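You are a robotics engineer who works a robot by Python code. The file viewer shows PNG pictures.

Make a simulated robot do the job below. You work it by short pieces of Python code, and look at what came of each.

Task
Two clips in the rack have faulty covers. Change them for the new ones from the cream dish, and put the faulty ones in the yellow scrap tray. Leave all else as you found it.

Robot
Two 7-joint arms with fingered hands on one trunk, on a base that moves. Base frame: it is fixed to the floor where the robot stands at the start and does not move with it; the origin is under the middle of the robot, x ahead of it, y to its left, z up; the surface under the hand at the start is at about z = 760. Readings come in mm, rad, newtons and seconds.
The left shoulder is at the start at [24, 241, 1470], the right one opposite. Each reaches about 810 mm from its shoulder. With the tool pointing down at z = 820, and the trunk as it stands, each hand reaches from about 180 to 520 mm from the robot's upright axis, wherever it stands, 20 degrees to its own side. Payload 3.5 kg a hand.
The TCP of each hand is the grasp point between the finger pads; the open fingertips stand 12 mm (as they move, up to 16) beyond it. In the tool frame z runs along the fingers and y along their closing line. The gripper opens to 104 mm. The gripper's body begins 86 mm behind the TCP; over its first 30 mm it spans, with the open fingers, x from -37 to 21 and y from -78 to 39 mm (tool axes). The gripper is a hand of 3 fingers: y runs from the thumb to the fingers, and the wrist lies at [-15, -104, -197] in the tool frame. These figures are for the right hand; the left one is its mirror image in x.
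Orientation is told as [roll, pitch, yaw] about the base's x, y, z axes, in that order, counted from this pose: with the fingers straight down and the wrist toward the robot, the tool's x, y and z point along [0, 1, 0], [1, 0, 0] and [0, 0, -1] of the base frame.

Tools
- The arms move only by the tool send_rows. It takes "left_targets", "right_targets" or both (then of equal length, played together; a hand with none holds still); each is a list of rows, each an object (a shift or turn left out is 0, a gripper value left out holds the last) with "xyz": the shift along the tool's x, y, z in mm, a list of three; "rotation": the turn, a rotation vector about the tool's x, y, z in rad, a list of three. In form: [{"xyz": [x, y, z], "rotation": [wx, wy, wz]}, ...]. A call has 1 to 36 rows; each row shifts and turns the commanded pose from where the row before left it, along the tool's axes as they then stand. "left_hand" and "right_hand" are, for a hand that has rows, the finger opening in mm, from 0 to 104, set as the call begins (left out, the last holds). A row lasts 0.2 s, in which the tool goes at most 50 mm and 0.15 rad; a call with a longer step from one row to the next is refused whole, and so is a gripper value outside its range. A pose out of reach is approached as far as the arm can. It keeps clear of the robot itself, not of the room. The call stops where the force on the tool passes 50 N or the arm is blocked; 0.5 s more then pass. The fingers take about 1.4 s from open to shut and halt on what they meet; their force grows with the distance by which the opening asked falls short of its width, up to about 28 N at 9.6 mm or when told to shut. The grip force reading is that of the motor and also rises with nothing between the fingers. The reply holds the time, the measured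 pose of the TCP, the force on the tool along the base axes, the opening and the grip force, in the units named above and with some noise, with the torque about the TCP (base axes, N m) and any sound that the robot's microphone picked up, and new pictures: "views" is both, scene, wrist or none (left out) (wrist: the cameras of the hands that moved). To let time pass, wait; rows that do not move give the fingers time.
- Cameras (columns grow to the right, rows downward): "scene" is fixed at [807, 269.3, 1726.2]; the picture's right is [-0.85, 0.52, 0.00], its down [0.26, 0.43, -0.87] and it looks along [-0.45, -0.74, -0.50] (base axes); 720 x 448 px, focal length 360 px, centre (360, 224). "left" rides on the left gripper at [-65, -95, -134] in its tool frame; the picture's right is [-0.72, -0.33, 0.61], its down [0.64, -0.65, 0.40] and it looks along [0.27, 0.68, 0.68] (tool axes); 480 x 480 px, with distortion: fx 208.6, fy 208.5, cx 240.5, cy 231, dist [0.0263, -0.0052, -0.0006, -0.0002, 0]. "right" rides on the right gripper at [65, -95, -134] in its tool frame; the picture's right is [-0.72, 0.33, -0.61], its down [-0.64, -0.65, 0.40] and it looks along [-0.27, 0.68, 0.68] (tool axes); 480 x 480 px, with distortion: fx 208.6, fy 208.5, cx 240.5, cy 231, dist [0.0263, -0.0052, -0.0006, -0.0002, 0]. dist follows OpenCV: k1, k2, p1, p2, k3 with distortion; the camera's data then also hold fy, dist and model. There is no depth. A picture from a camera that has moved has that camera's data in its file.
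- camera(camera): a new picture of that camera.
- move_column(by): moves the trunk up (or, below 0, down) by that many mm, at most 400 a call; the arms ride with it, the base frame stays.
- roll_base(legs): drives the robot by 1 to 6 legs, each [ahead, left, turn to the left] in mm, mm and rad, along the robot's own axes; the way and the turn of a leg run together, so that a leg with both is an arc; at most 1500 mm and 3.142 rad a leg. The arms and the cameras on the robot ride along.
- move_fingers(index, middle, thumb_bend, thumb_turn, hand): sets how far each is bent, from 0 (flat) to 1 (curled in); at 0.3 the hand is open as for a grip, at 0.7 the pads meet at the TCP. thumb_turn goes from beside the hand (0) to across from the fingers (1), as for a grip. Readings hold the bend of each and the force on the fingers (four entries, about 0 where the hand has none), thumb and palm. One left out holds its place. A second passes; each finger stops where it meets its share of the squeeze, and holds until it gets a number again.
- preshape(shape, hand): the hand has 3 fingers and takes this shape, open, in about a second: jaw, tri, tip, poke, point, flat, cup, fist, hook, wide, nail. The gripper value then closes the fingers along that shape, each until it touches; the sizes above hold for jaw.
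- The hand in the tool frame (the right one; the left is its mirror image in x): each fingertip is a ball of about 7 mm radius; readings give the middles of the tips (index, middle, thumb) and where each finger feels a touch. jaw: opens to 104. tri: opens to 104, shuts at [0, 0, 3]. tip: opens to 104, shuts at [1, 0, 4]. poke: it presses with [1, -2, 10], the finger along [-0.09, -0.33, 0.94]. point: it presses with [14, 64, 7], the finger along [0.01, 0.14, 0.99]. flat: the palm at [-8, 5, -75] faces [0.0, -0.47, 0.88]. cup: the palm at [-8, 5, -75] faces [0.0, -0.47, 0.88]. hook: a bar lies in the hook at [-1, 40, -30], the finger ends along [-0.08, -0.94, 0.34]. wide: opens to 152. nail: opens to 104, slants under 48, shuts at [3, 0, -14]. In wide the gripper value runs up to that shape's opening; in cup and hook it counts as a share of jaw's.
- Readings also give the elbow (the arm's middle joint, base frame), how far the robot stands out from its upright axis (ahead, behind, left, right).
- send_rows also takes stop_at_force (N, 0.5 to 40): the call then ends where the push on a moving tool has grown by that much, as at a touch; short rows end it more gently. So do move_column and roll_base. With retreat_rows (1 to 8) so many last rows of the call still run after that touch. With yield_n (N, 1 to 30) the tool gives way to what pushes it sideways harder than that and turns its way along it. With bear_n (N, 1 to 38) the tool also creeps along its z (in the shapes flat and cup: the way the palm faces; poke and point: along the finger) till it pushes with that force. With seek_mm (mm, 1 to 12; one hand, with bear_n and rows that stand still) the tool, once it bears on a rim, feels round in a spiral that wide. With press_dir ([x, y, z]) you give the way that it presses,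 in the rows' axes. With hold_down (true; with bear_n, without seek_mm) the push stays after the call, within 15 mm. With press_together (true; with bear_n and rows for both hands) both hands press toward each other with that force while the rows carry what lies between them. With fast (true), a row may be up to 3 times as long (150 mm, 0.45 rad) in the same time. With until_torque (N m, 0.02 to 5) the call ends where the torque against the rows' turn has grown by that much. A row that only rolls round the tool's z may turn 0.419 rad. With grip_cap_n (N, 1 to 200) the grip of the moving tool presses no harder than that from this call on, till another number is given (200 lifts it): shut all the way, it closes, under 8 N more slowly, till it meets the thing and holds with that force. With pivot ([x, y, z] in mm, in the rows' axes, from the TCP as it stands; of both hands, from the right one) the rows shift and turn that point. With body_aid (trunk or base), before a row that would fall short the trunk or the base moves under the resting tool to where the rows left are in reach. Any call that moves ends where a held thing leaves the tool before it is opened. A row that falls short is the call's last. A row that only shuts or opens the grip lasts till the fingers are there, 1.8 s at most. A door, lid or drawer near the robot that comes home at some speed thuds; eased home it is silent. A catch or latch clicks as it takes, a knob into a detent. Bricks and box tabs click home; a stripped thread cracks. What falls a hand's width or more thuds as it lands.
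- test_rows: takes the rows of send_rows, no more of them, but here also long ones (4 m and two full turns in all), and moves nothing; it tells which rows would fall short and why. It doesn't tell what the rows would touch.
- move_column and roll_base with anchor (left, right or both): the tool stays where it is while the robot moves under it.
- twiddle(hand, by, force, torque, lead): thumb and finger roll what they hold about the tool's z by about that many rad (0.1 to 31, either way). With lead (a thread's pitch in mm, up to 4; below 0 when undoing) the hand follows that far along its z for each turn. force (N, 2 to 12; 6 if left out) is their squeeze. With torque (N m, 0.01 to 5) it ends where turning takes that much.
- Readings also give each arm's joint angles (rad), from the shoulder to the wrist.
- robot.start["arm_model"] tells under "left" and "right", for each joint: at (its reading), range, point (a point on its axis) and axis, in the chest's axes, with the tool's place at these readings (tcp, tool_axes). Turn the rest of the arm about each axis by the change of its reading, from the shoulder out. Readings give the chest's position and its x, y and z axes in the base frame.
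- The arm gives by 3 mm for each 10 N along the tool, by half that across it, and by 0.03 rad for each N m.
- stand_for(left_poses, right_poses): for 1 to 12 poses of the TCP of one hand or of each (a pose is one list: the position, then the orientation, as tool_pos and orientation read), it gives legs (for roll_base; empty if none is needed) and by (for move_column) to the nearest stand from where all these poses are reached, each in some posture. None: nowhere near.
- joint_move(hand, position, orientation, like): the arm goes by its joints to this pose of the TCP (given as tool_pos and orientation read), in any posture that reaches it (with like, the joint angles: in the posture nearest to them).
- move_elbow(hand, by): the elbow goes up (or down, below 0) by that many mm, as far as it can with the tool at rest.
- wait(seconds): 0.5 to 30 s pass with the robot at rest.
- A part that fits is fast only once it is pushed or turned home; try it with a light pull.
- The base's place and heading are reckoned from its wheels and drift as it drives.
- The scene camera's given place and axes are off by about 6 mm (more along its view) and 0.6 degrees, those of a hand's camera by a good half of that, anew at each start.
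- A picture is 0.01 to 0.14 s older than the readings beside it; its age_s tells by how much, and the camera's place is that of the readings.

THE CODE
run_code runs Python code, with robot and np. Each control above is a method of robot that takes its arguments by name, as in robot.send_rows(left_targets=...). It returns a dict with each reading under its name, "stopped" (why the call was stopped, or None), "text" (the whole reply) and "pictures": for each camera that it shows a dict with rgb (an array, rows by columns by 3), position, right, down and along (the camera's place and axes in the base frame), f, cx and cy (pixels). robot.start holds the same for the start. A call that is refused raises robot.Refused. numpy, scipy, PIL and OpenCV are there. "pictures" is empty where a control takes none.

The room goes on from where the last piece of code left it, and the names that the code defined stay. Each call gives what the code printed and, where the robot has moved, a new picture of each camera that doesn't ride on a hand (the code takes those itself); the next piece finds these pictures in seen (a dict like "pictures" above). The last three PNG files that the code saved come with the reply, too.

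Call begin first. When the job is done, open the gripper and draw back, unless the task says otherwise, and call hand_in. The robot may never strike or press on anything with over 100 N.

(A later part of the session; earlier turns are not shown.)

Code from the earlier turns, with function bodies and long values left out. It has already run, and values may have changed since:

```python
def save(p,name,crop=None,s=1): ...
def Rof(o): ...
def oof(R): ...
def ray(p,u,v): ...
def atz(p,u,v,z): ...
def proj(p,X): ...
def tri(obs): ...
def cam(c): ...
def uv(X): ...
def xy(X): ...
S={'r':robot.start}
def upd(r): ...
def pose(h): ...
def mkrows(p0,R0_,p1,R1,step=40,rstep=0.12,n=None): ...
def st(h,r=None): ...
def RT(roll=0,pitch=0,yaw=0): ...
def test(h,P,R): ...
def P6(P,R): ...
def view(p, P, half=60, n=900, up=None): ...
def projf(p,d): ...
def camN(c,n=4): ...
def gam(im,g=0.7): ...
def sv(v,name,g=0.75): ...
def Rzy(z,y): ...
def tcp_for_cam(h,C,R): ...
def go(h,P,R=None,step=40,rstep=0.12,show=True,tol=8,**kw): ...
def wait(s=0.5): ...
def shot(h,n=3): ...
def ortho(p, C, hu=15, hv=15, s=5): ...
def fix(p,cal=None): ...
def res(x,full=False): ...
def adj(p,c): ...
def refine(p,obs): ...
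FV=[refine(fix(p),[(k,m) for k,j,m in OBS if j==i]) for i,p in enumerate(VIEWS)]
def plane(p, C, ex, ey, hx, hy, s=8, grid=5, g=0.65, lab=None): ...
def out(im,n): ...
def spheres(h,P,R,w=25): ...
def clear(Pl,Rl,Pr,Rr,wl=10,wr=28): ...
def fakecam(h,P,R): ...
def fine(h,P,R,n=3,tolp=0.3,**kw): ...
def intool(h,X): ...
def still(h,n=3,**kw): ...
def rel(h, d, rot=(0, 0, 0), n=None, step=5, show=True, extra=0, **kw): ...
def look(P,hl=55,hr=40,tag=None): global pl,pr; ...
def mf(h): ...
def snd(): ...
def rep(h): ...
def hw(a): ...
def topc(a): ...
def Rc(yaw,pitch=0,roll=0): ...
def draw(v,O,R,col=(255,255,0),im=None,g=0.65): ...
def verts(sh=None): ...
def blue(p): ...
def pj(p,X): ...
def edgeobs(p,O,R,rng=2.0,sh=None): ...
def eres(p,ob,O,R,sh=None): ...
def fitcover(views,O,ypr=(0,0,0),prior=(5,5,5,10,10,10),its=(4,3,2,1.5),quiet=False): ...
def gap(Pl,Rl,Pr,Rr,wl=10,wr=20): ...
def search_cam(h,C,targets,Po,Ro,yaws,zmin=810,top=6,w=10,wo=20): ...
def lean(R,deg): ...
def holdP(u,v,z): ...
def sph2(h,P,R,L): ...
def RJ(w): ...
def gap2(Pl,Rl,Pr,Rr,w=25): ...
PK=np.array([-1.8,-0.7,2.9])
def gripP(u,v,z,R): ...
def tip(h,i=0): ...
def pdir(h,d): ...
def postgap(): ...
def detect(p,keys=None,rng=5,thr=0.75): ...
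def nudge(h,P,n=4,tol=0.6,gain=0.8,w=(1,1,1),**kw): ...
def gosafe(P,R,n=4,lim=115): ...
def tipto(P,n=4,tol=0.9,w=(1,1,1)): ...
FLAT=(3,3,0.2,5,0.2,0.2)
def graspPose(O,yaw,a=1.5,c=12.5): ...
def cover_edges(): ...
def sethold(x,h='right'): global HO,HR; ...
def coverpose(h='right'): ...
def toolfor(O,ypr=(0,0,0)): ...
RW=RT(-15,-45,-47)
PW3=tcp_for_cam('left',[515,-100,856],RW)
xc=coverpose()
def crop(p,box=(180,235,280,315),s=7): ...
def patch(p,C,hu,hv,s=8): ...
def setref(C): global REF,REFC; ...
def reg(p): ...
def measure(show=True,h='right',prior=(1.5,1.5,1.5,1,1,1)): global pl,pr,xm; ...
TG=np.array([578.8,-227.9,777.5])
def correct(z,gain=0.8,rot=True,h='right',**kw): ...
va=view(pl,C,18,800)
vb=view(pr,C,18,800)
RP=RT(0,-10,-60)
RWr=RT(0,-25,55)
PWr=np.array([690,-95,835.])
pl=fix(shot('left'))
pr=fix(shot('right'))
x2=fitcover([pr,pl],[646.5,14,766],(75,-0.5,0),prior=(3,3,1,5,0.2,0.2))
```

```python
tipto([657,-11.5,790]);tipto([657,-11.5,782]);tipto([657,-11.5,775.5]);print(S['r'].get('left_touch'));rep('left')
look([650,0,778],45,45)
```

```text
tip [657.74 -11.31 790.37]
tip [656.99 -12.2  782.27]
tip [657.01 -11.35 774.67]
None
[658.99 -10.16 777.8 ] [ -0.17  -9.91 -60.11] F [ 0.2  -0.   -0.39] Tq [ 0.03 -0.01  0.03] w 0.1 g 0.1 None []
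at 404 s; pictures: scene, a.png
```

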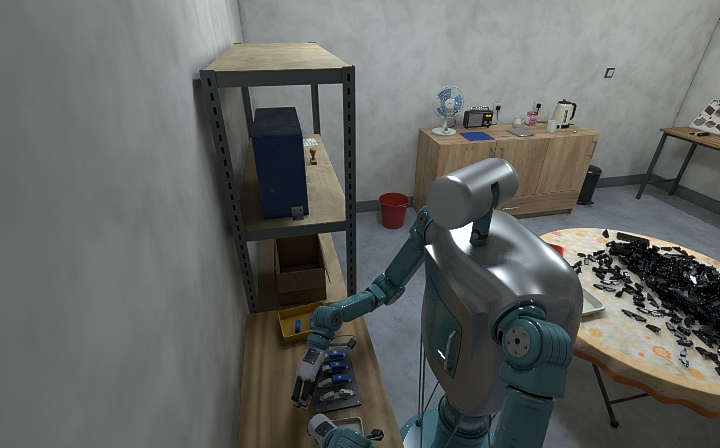

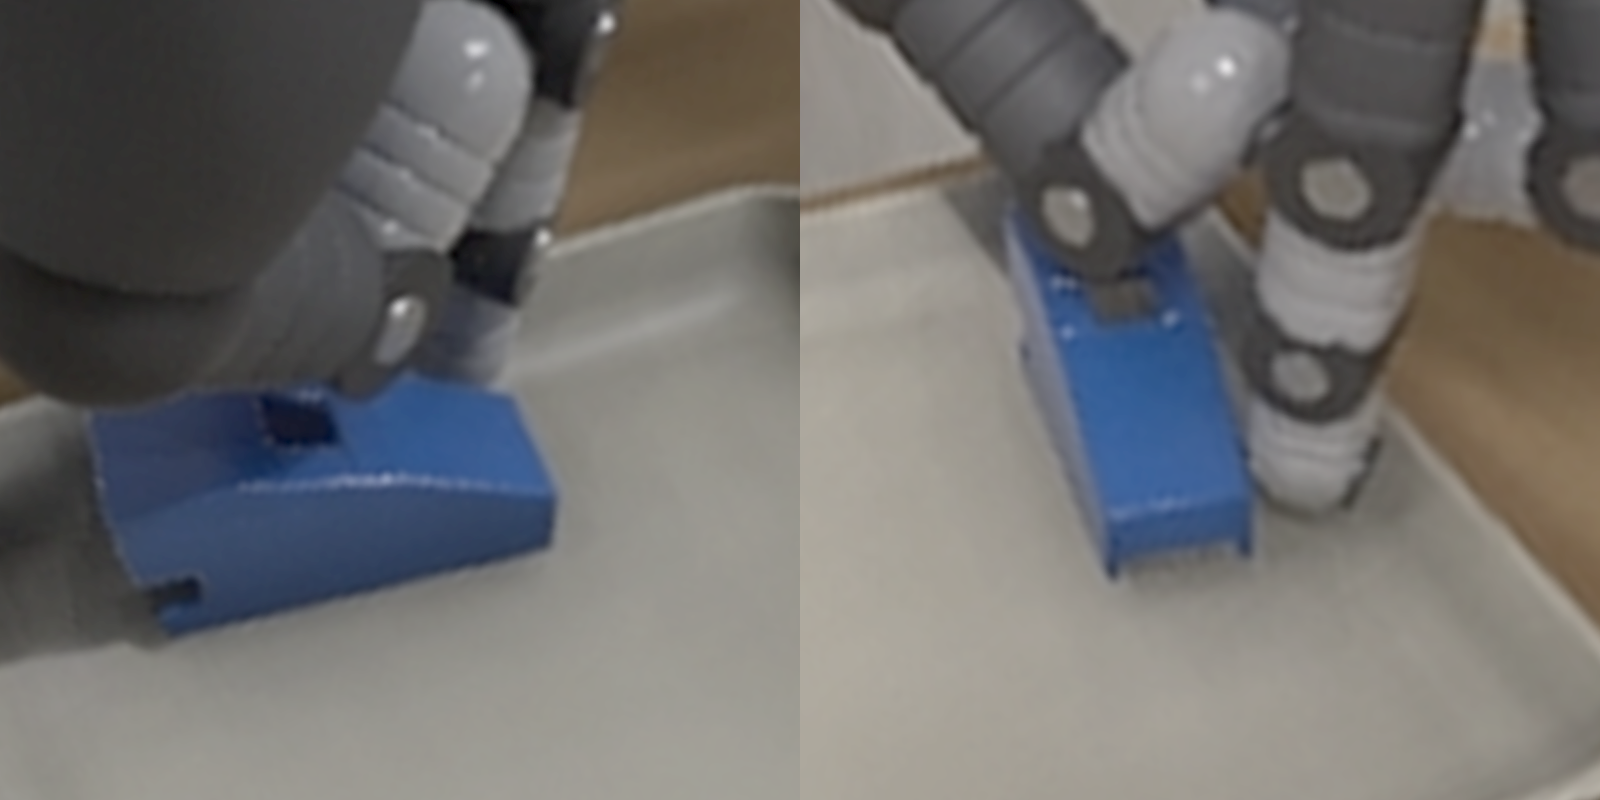

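```python
rel('left',[-14,4,0],step=1.5,stop_at_force=2.5);print(tip('left'))
look([642,5,778],45,45)
x2=fitcover([pr,pl],[641,14,765.5],(57,-0.5,0),prior=(5,5,1,10,0.2,0.2),its=(6,4,3,2))
```

```text
left uvz [644.94  -5.44 778.4 ] rpyT [ -0.17  -9.91 -60.  ] F [-1.12  1.09  0.4 ] w 0.1 g 0.0 stop None t 406.1
[642.96  -6.63 775.27]
fit [636.95  14.88 764.79  64.59  -0.47   0.05] sd [0.1  0.12 0.14 0.31 0.2  0.21] n [30, 46] rms 0.36
at 406 s; pictures: scene, a.png
```

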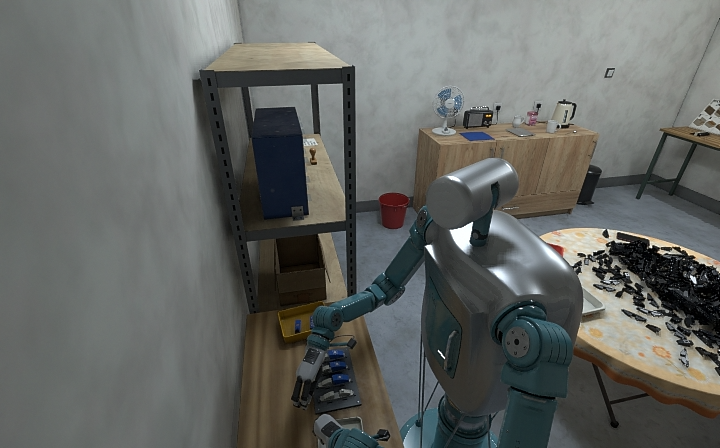

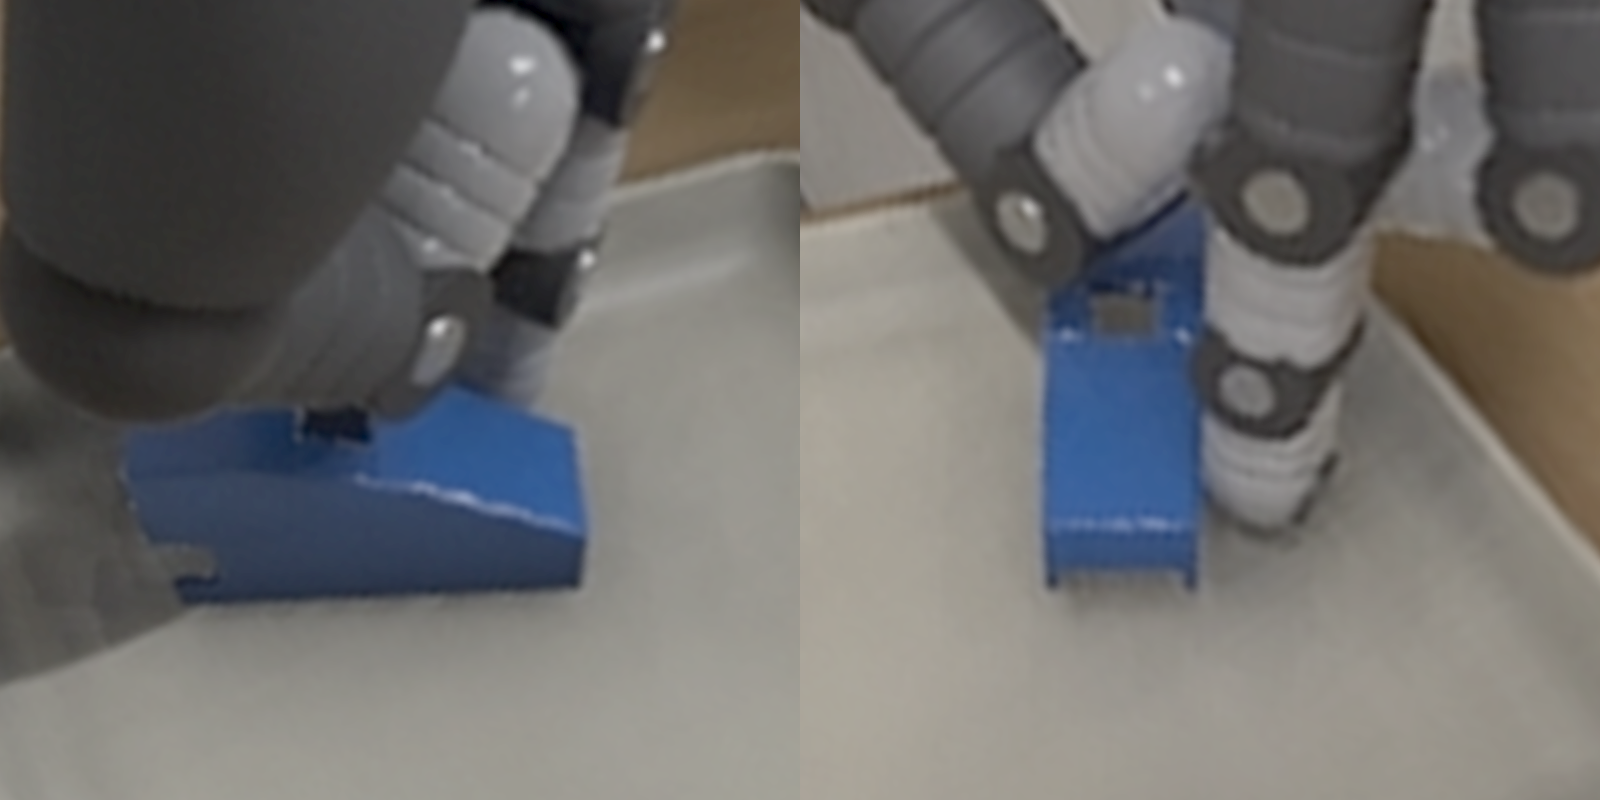

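```python
def track(x,dyaw,dpos):
    global pl,pr
    wait();pl=fix(shot('left',2));pr=fix(shot('right',2))
    return fitcover([pr,pl],[x[0]+dpos[0],x[1]+dpos[1],765],(x[3]+dyaw,-0.5,0),prior=(5,5,1,10,0.2,0.2),its=(6,4,3,2))
for i in range(4):
    y=np.radians(x2[3]-5+12)
    d=12*np.array([-np.sin(y),np.cos(y),0])
    rel('left',d+[0,0,775-tip('left')[2]],step=1.5,stop_at_force=3,show=False)
    x2=track(x2,-10,d*0.65);print(tip('left'),Rc(x2[3]).T@(tip('left')-x2[:3]),S['r']['stopped'])
    if x2[3]<25:break
out(np.hstack([draw(view(q,x2[:3]+[0,0,10],55,800),x2[:3],Rc(*x2[3:])) for q in (pl,pr)]),'a.png')
```

```text
fit [628.95  18.03 764.79  53.59  -0.46   0.01] sd [0.14 0.17 0.13 0.37 0.2  0.2 ] n [23, 39] rms 0.55
[632.2   -3.73 773.27] [-15.59 -15.52   8.48] None
fit [620.88  24.1  764.15  45.31  -0.53   0.02] sd [0.18 0.21 0.11 0.33 0.19 0.2 ] n [23, 36] rms 0.31
[622.76   2.93 776.07] [-13.73 -16.23  11.92] None
fit [614.58  32.05 764.02  36.79  -0.5   -0.  ] sd [0.2  0.21 0.13 0.41 0.19 0.2 ] n [24, 33] rms 0.26
[612.07   9.89 775.37] [-15.29 -16.24  11.34] None
fit [607.53  39.53 764.3   30.16  -0.54  -0.02] sd [0.2  0.17 0.12 0.39 0.19 0.2 ] n [30, 31] rms 0.30
[603.74  18.52 775.57] [-13.83 -16.27  11.27] None
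at 417 s; pictures: scene, a.png
```

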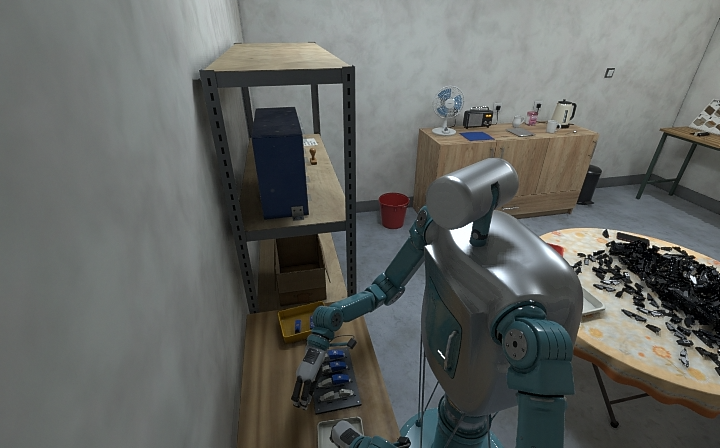

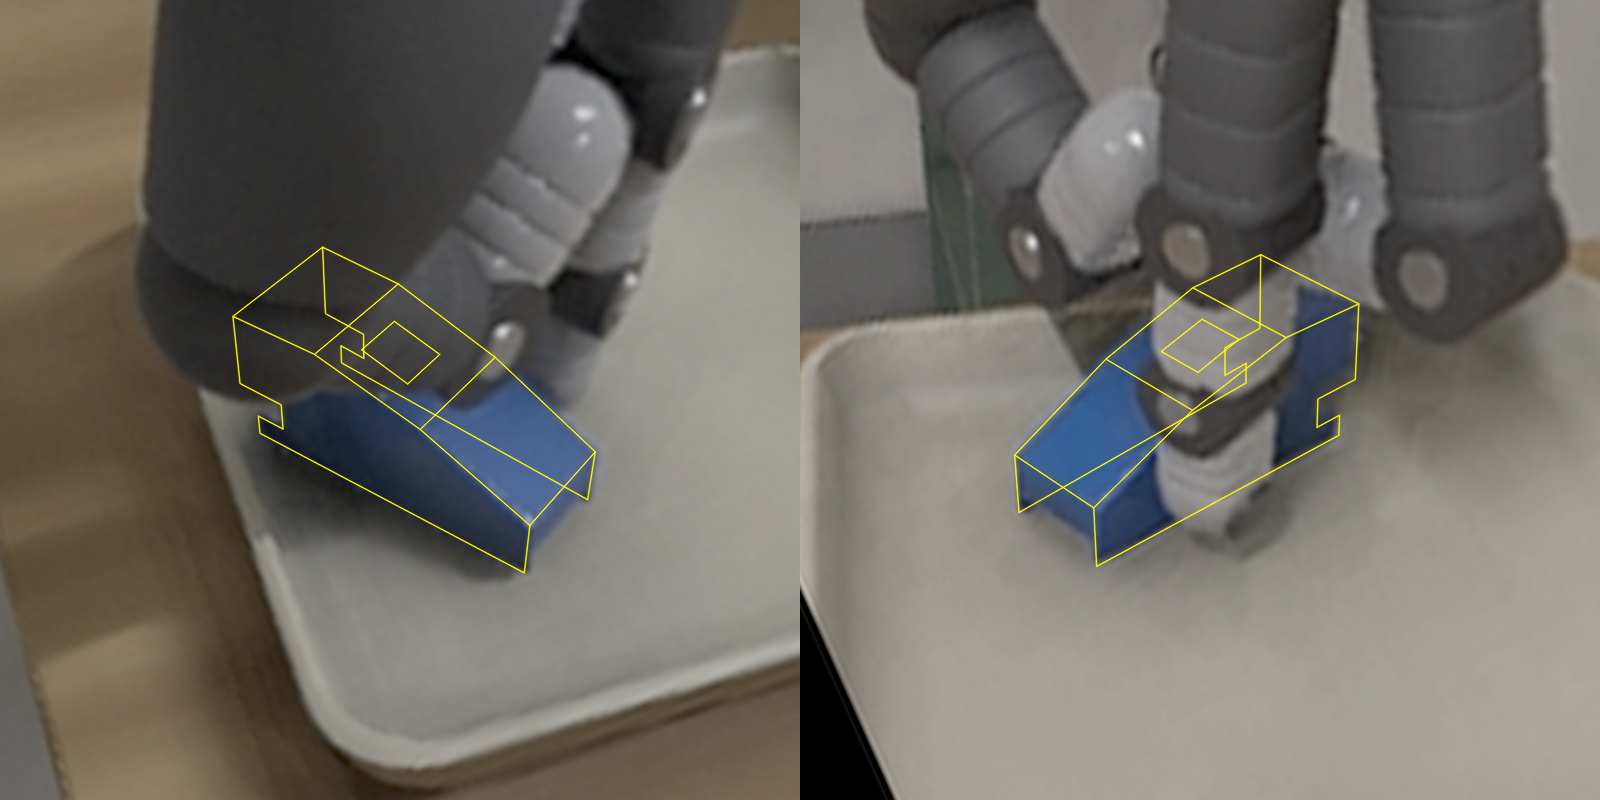

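```python
rel('left',[1.5,-2.5,0],step=2,show=False);rel('left',[0,0,28],step=5,show=False)
RP=RT(0,-24,-60)
B=x2[:3]+Rc(x2[3])@[-7,8.7+7+2,0];B[2]=775;print(B)
go('left',B+[0,0,28]-uv(RP@PK),RP,step=10)
wait();pl=fix(shot('left',2));pr=fix(shot('right',2))
out(np.hstack([plane(q,[605,35,777],[0,-1,0],[1,0,0],45,45,8,grid=5) for q in (pl,pr)]),'b.png')
tipto(B+[0,0,15]);tipto(B+[0,0,7]);tipto(B);print(S['r'].get('left_touch'));rep('left')
look([603,40,778],45,45)
```

```text
[592.58  51.32 775.  ]
left uvz [593.75  52.7  805.4 ] rpyT [  0.17 -24.24 -60.23] F [-0.85  0.02 -0.1 ] w 0.1 g 0.1 stop None t 420.2
tip [593.11  51.5  790.16]
tip [593.46  51.1  781.46]
tip [592.16  51.17 774.57]
None
[593.74  53.02 777.6 ] [  0.06 -24.24 -60.23] F [-0.11  0.48 -0.25] Tq [0.01 0.01 0.03] w 0.1 g 0.1 None []
at 429 s; pictures: scene, b.png, a.png
```

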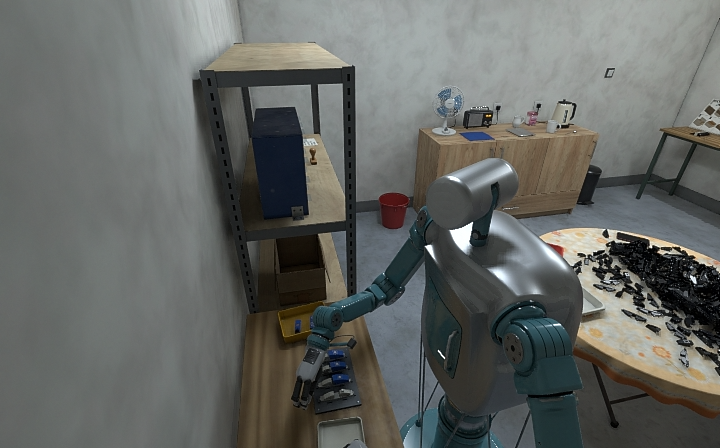

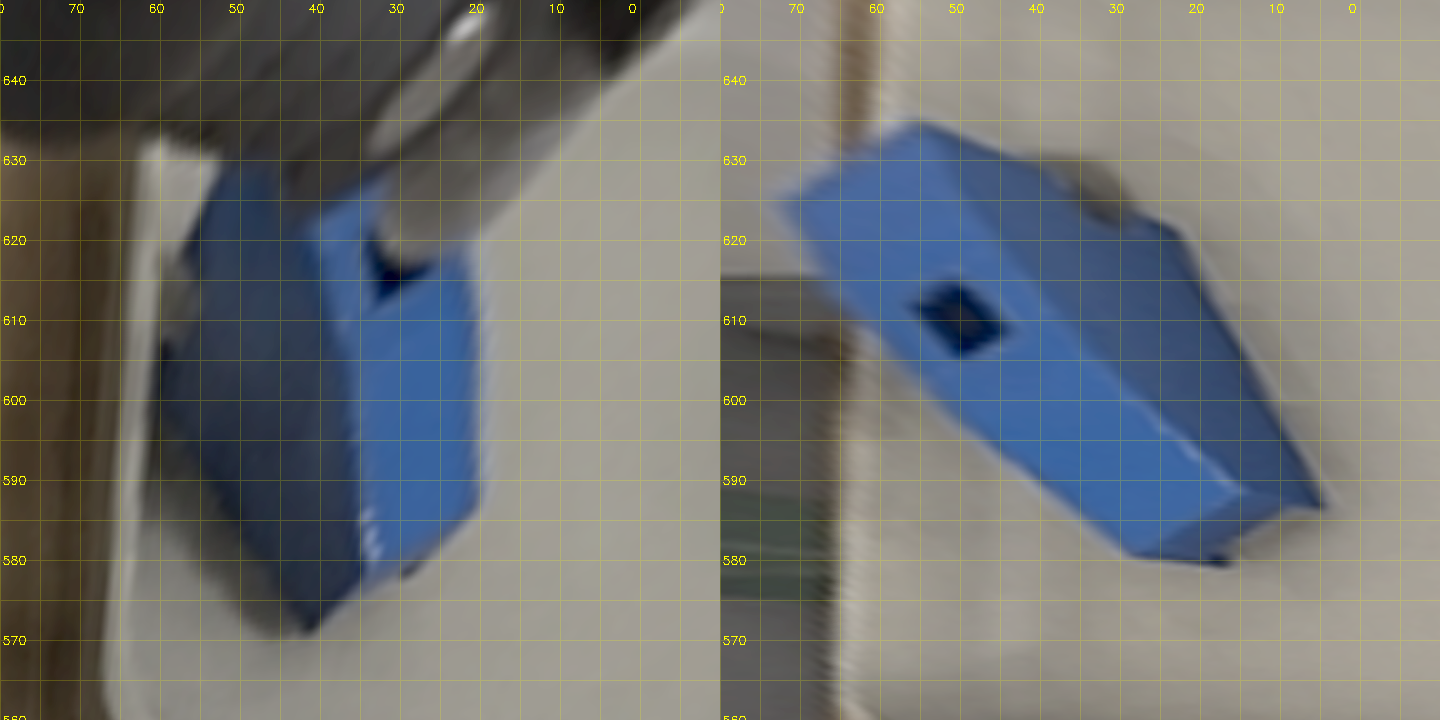

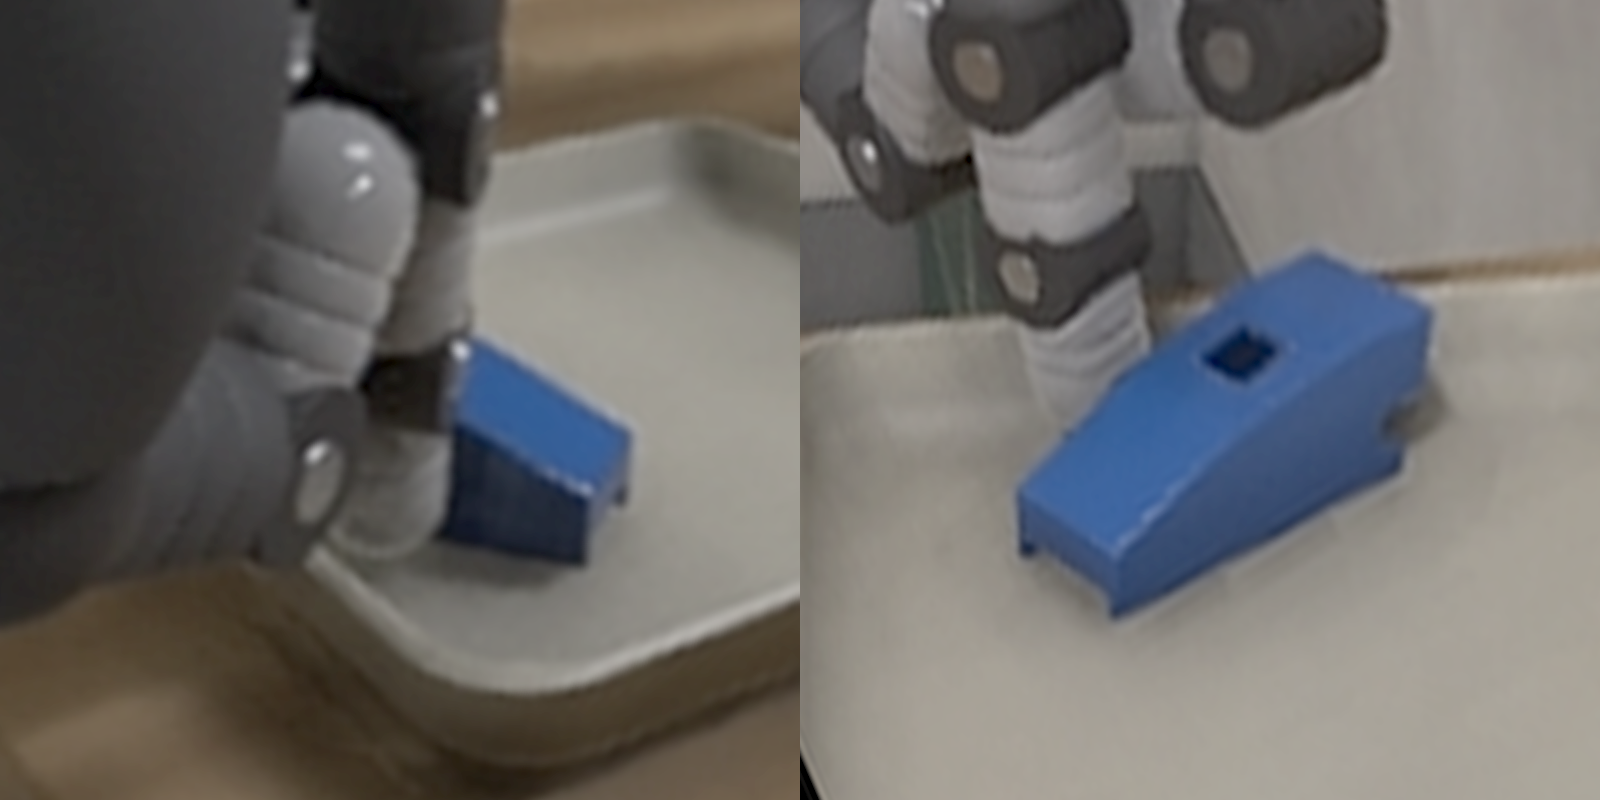

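```python
d=np.array([5,-16,0.]);rel('left',d+[0,0,775-tip('left')[2]],step=1.5,stop_at_force=3,show=False)
x2=track(x2,2,d*0.85);print(tip('left'),Rc(x2[3]).T@(tip('left')-x2[:3]),S['r']['stopped'])
loc=Rc(x2[3]).T@(tip('left')-x2[:3])
B=x2[:3]+Rc(x2[3])@[loc[0],19,0];B[2]=775;tipto(B,n=1)
B=x2[:3]+Rc(x2[3])@[10,19,0];B[2]=775;print(B)
if B[1]<52:
    tipto(B,n=2)
    d=np.array([3,-15,0.]);rel('left',d+[0,0,775-tip('left')[2]],step=1.5,stop_at_force=3,show=False)
    x2=track(x2,-10,d*0.55);print(tip('left'),Rc(x2[3]).T@(tip('left')-x2[:3]),S['r']['stopped'])
out(np.hstack([draw(view(q,x2[:3]+[0,0,10],55,800),x2[:3],Rc(*x2[3:])) for q in (pl,pr)]),'a.png')
```

```text
fit [613.47  26.7  765.03  37.56  -0.47   0.01] sd [0.16 0.16 0.11 0.51 0.2  0.2 ] n [49, 15] rms 0.22
[597.11  35.53 775.56] [-7.58 16.97 10.53] None
tip [596.93  37.26 776.16]
[609.81  47.85 775.  ]
tip [610.77  47.94 775.77]
fit [621.19  18.   764.88  34.73  -0.5    0.04] sd [0.15 0.13 0.08 0.47 0.19 0.21] n [47, 24] rms 0.21
[613.61  33.47 774.07] [ 2.59 17.03  9.19] None
at 439 s; pictures: scene, a.png
```

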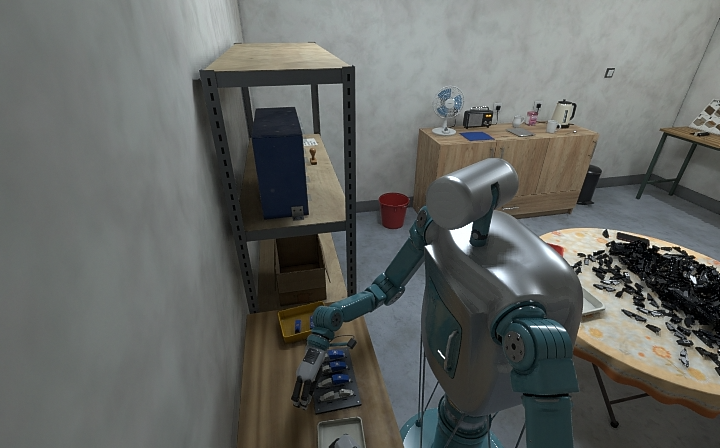

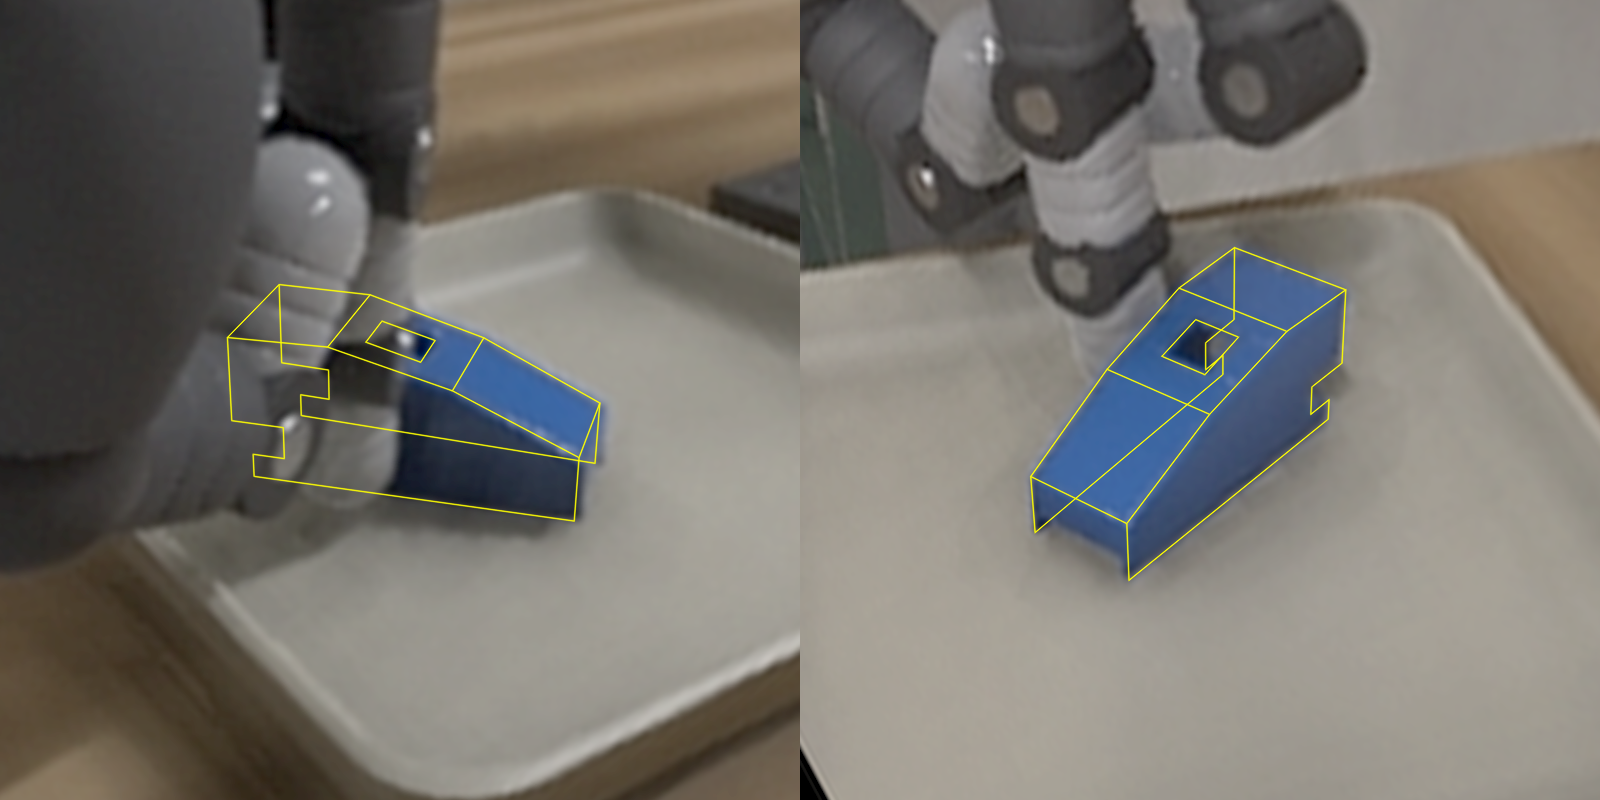

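```python
rel('left',[-2,3,0],step=2,show=False);rel('left',[0,0,40],step=6,show=False)
G,R2=graspPose(x2[:3],x2[3],c=12.5);z2=uv(R2[:,2]);print(G)
test('right',G,R2);test('right',G-z2*50,R2)
RWd=RT(0,-35,-45);PWd=tcp_for_cam('left',[545,150,880],RWd);print(PWd,gap(PWd,RWd,G,R2),gap(PWd,RWd,G-z2*50,R2),proj(fakecam('left',PWd,RWd),[xy(x2[:3])]))
```

```text
[621.82  18.44 780.8 ]
every row is in reach
right fingertips at the last pose, as now bent (base frame): [[585.0, -178.0, 777.0], [601.0, -174.0, 780.0], [597.0, -201.0, 779.0]]
every row is in reach
right fingertips at the last pose, as now bent (base frame): [[575.0, -181.0, 826.0], [591.0, -176.0, 829.0], [587.0, -203.0, 828.0]]
[700.34  86.59 824.72] (np.float64(64.80131552165247), np.float64(807.3830141495449), np.float64(767.6402790897648)) (np.float64(71.68677299101984), np.float64(807.3830141495449), np.float64(816.5476591264551)) [[408.87 246.19]]
at 442 s; pictures: scene
```

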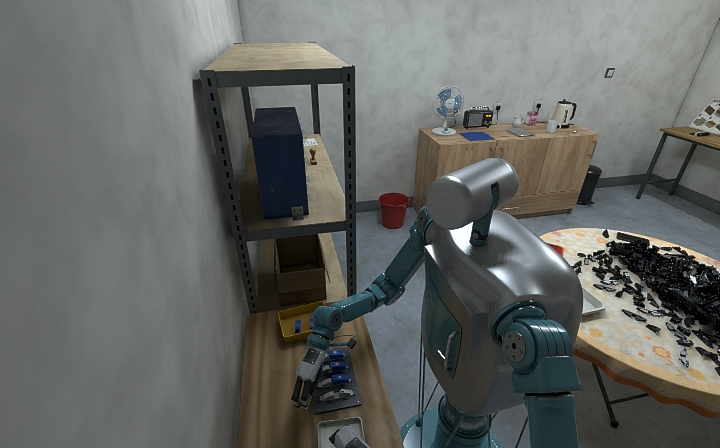

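```python
go('left',[640,90,850],RT(0,-30,-50))
upd(robot.preshape(shape='jaw',hand='left'));still('left',5,left_hand=10)
go('left',PWd+[0,0,10],RWd)
go('right',[640,-50,860],RT(0,-5,90),right_hand=28);print(postgap())
go('right',G-z2*55,R2)
go('right',G-z2*28,R2,step=10);wait();print(S['r']['right_joint angles'],uv(S['r']['right_elbow']))
pr=fix(shot('right'));pl=fix(shot('left'))
x2=fitcover([pr,pl],x2[:3],(x2[3],-0.5,0),prior=(3,3,1,5,0.2,0.2))
xr=fitcover([pr],x2[:3],(x2[3],-0.5,0),prior=FLAT)
out(np.hstack([draw(view(q,x2[:3]+[0,0,10],50,800),x2[:3],Rc(*x2[3:])) for q in (pl,pr)]),'a.png')
```

```text
left uvz [636.77  89.91 850.6 ] rpyT [ -0.29 -30.08 -49.91] F [0.44 0.26 0.  ] w 0.1 g 0.1 stop None t 442.4
left uvz [701.13  87.66 835.5 ] rpyT [ -0.11 -34.78 -44.93] F [-0.34 -0.54 -0.5 ] w 8.9 g 0.1 stop None t 447.0
right uvz [641.05 -49.08 862.5 ] rpyT [-0.52 -5.1  89.83] F [0. 0. 1.] w 26.1 g 0.1 stop None t 448.7
202
right uvz [611.32  11.6  834.9 ] rpyT [-11.92   0.   124.84] F [-0.07  0.5  -0.1 ] w 26.1 g 0.1 stop None t 450.3
right uvz [618.25  15.41 808.  ] rpyT [-11.92  -0.11 124.55] F [-0.28 -0.42  0.6 ] w 26.1 g 0.1 stop None t 451.2
[1.065, -0.059, -1.176, 1.112, 1.354, -1.196, -1.318] [ 496.2  -311.08 1010.3 ]
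fit [618.91  19.25 764.22  34.59  -0.55   2.06] sd [0.1  0.12 0.06 0.24 0.16 0.82] n [40, 68] rms 0.47
fit [619.76  19.49 764.21  34.24  -0.49  -0.01] sd [0.24 0.25 0.19 0.36 0.2  0.2 ] n [40] rms 0.08
at 452 s; pictures: scene, a.png
```

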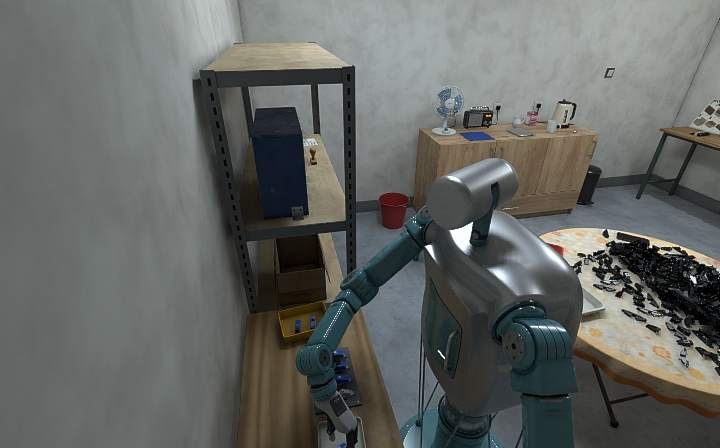

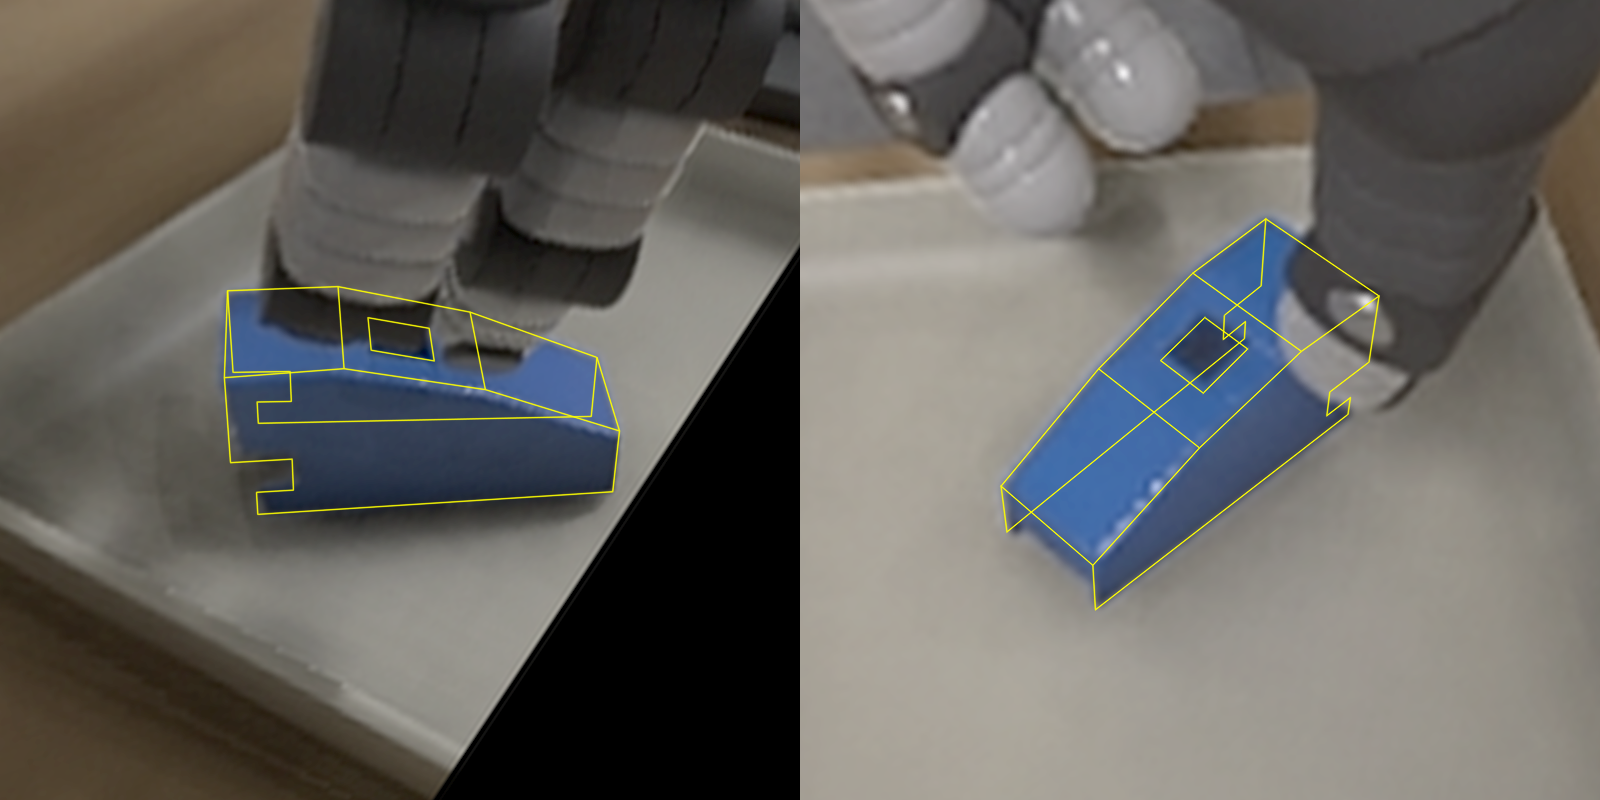

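```python
G,R2=graspPose([619.6,19.4,764.5],34.4,c=12.3);z2=uv(R2[:,2]);print(G)
go('right',G-z2*18,R2,step=5)
nudge('right',G-z2*16)
rel('right',z2*15,step=2,stop_at_force=2.5)
nudge('right',G,stop_at_force=2.5);print(S['r'].get('right_touch'))
still('right',5,right_hand=0,grip_cap_n=5);rep('right')
still('right',4,right_hand=0,grip_cap_n=20);rep('right');print(S['r']['right_fingertips'],S['r'].get('right_touch'),S['r']['right_finger forces'])
pg=uv(pose('right')[0])
rel('right',[0,0,40],step=6);wait(1.5)
pr=fix(shot('right'));pl=fix(shot('left'))
O=np.array([619.6,19.4,764.5])+uv(pose('right')[0])-pg
xh=fitcover([pr,pl],O,(34.4,0,0),prior=(2,2,2,3,2,0.3));sethold(xh)
out(np.hstack([draw(view(q,xh[:3]+[0,0,10],40,800),xh[:3],Rc(*xh[3:])) for q in (pl,pr)]),'a.png')
```

```text
[620.24  19.84 780.22]
right uvz [617.62  17.2  797.6 ] rpyT [-11.92  -0.11 124.55] F [ 0.17 -0.47  0.4 ] w 26.1 g 0.1 stop None t 452.6
[617.9   17.62 795.  ] [-11.92  -0.11 124.55] F [ 0.11 -0.02 -0.29] Tq [-0.05 -0.01  0.  ] w 26.1 g 0.1 None []
right uvz [622.37  19.07 780.9 ] rpyT [-11.92  -0.11 124.55] F [0.38 0.13 0.2 ] w 26.1 g 0.1 stop None t 457.4
[620.39  20.18 781.2 ] [-11.92  -0.11 124.55] F [-0.26  0.4   0.15] Tq [0.03 0.01 0.01] w 26.1 g 0.0 None []
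None
[620.39  20.18 781.3 ] [-11.92  -0.11 124.55] F [-0.15 -0.01  0.09] Tq [-0.02 -0.01 -0.02] w 11.6 g 4.8 None []
[620.39  20.18 781.3 ] [-11.92  -0.11 124.55] F [ 0.1  -0.32  0.48] Tq [-0.03  0.01  0.02] w 10.1 g 20.1 None []
[[5.1, 12.2, 3.9], [-11.3, 12.8, 3.9], [-0.4, -14.9, 2.9]] [[4.6, 7.6, 4.2], [-11.1, 8.4, 3.7], [-0.8, -10.7, 3.5]] [14.5, 6.3, 0.0, 0.0, 20.7, 0.0]
right uvz [620.51  20.75 821.  ] rpyT [-12.03  -0.11 124.27] F [-0.14  1.01 -0.5 ] w 10.0 g 19.7 stop None t 465.2
fit [618.76  20.37 804.47  34.5   -1.23   0.1 ] sd [0.08 0.1  0.07 0.35 0.26 0.34] n [34, 35] rms 0.17
in hand [ 5.12  0.85 15.81]
at 467 s; pictures: scene, a.png
```

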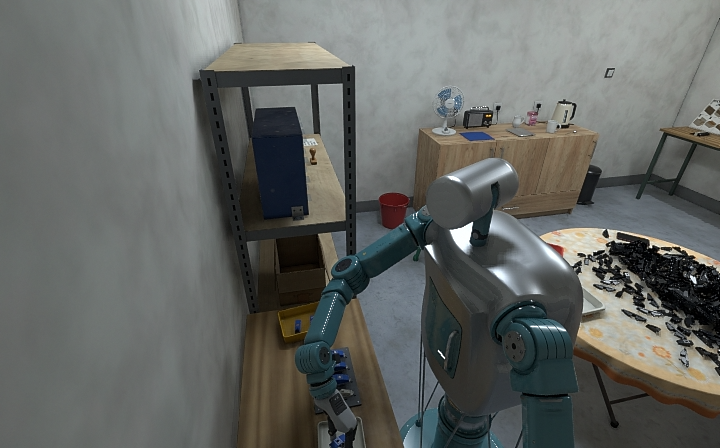

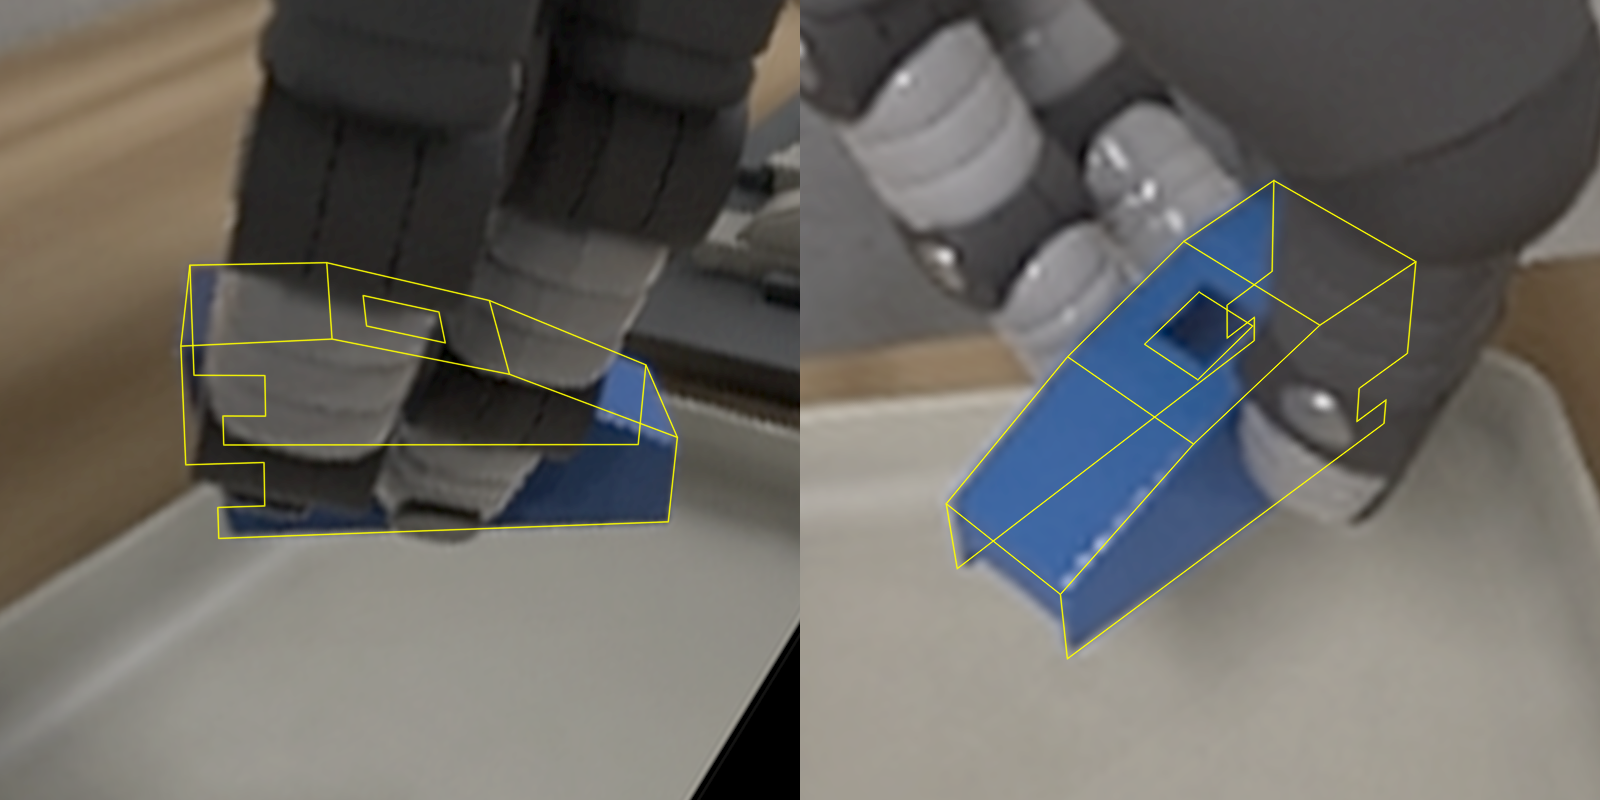

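```python
rel('right',[0,0,25],step=10)
P,R=toolfor([600,-50,828],(10,0,0));gosafe(P,R,2)
r=upd(robot.move_elbow(hand='right',by=-40));print(uv(r['right_elbow']),postgap(),r['right_joint angles'])
P,R=toolfor([582.5,-136.3,818],(0,0.3,0));gosafe(P,R,2)
PW1=tcp_for_cam('left',[515,-8,856],RW)
go('left',PW1+[0,80,30],RW);go('left',PW1,RW,step=15,stop_at_force=4)
P,R=toolfor([582.5,-136.3,802],(0,0.3,0));go('right',P,R,step=4,stop_at_force=2.5);wait()
pl=fix(shot('left',5));pr=fix(shot('right',5))
xc=coverpose();print(xc)
xh=fitcover([pr,pl],xc[:3],xc[3:],prior=(2,2,2,2,2,0.3))
va=view(pl,[572,-136,793],35,800);vb=view(pr,[572,-136,793],35,800)
out(np.hstack([draw(v,xh[:3],Rc(*xh[3:])) for v in (va,vb)]),'a.png')
va=view(pl,[554,-136,793],19,800);vb=view(pr,[554,-136,793],19,800)
out(np.hstack([gam(va['rgb'],0.5),gam(vb['rgb'],0.5)]),'b.png')
out(np.hstack([plane(q,[556,-136,777.2],[0,-1,0],[1,0,0],13,13,20,grid=2) for q in (pl,pr,FV[7])]),'c.png')
```

```text
right uvz [620.42  18.6  845.7 ] rpyT [-12.03  -0.11 124.27] F [ 0.03  0.22 -0.3 ] w 10.6 g 19.6 stop None t 467.6
[610.85 -13.99 844.8 ] elbow [ 527.16 -380.13 1063.1 ] 199
[602.43 -52.86 845.1 ] elbow [ 519.17 -426.9  1060.  ] 152
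[ 497.16 -418.5  1025.8 ] 155 [1.11, 0.297, -1.307, 1.693, 1.159, -1.035, -0.55]
[593.01 -93.14 838.9 ] elbow [ 476.31 -461.83 1016.6 ] 110
Traceback (most recent call last):
  File "code84", line 5, in <module>
    P,R=toolfor([582.5,-136.3,818],(0,0.3,0));gosafe(P,R,2)
                                              ~~~~~~^^^^^^^
  File "code49", line 7, in gosafe
    if postgap()<lim: raise RuntimeError('post')
                      ^^^^^^^^^^^^^^^^^^^^^^^^^^
RuntimeError: post
at 471 s; pictures: scene
```

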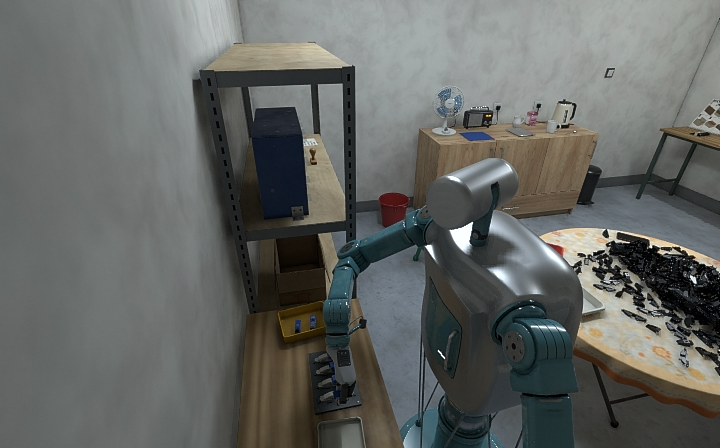

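```python
for i in range(2):
    r=upd(robot.move_elbow(hand='right',by=-45));print(uv(r['right_elbow']),postgap(),r['right_joint angles'],r['stopped'])
P,R=toolfor([582.5,-136.3,818],(0,0.3,0));gosafe(P,R,2)
PW1=tcp_for_cam('left',[515,-8,856],RW)
go('left',PW1+[0,80,30],RW);go('left',PW1,RW,step=15,stop_at_force=4)
P,R=toolfor([582.5,-136.3,802],(0,0.3,0));go('right',P,R,step=4,stop_at_force=2.5);wait()
pl=fix(shot('left',5));pr=fix(shot('right',5))
xc=coverpose();print(xc)
xh=fitcover([pr,pl],xc[:3],xc[3:],prior=(2,2,2,2,2,0.3))
va=view(pl,[572,-136,793],35,800);vb=view(pr,[572,-136,793],35,800)
out(np.hstack([draw(v,xh[:3],Rc(*xh[3:])) for v in (va,vb)]),'a.png')
va=view(pl,[554,-136,793],19,800);vb=view(pr,[554,-136,793],19,800)
out(np.hstack([gam(va['rgb'],0.5),gam(vb['rgb'],0.5)]),'b.png')
out(np.hstack([plane(q,[556,-136,777.2],[0,-1,0],[1,0,0],13,13,20,grid=2) for q in (pl,pr,FV[7])]),'c.png')
```

```text
[ 449.22 -437.41  972.2 ] 137 [0.838, 0.346, -1.019, 1.841, 0.976, -1.237, -0.578] None
[ 406.   -390.56  929.9 ] 193 [0.62, 0.171, -0.733, 1.84, 0.815, -1.464, -0.77] None
[ 587.95 -116.2   836.9 ] elbow [ 394.42 -411.04  925.2 ] 179
[ 584.72 -136.94  834.7 ] elbow [ 381.4  -426.19  921.7 ] 172
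left uvz [653.62 -35.36 849.8 ] rpyT [-14.44 -45.21 -46.93] F [0.49 1.02 0.5 ] w 8.9 g 0.1 stop None t 476.0
left uvz [ 652.19 -112.67  820.5 ] rpyT [-14.9  -44.69 -47.11] F [ 1.53 -0.74 -0.5 ] w 8.9 g 0.0 stop None t 479.8
right uvz [ 584.98 -137.69  818.9 ] rpyT [-10.6  -0.4  89.6] F [-0.19 -0.07  0.1 ] w 9.9 g 19.9 stop None t 481.2
[ 582.81 -136.84  802.32   -0.27    0.21    0.39]
fit [ 584.24 -137.52  803.99    1.99    0.81    0.23] sd [0.35 0.12 0.12 0.52 0.61 0.44] n [35, 18] rms 0.30
at 482 s; pictures: scene, a.png, b.png, c.png
```

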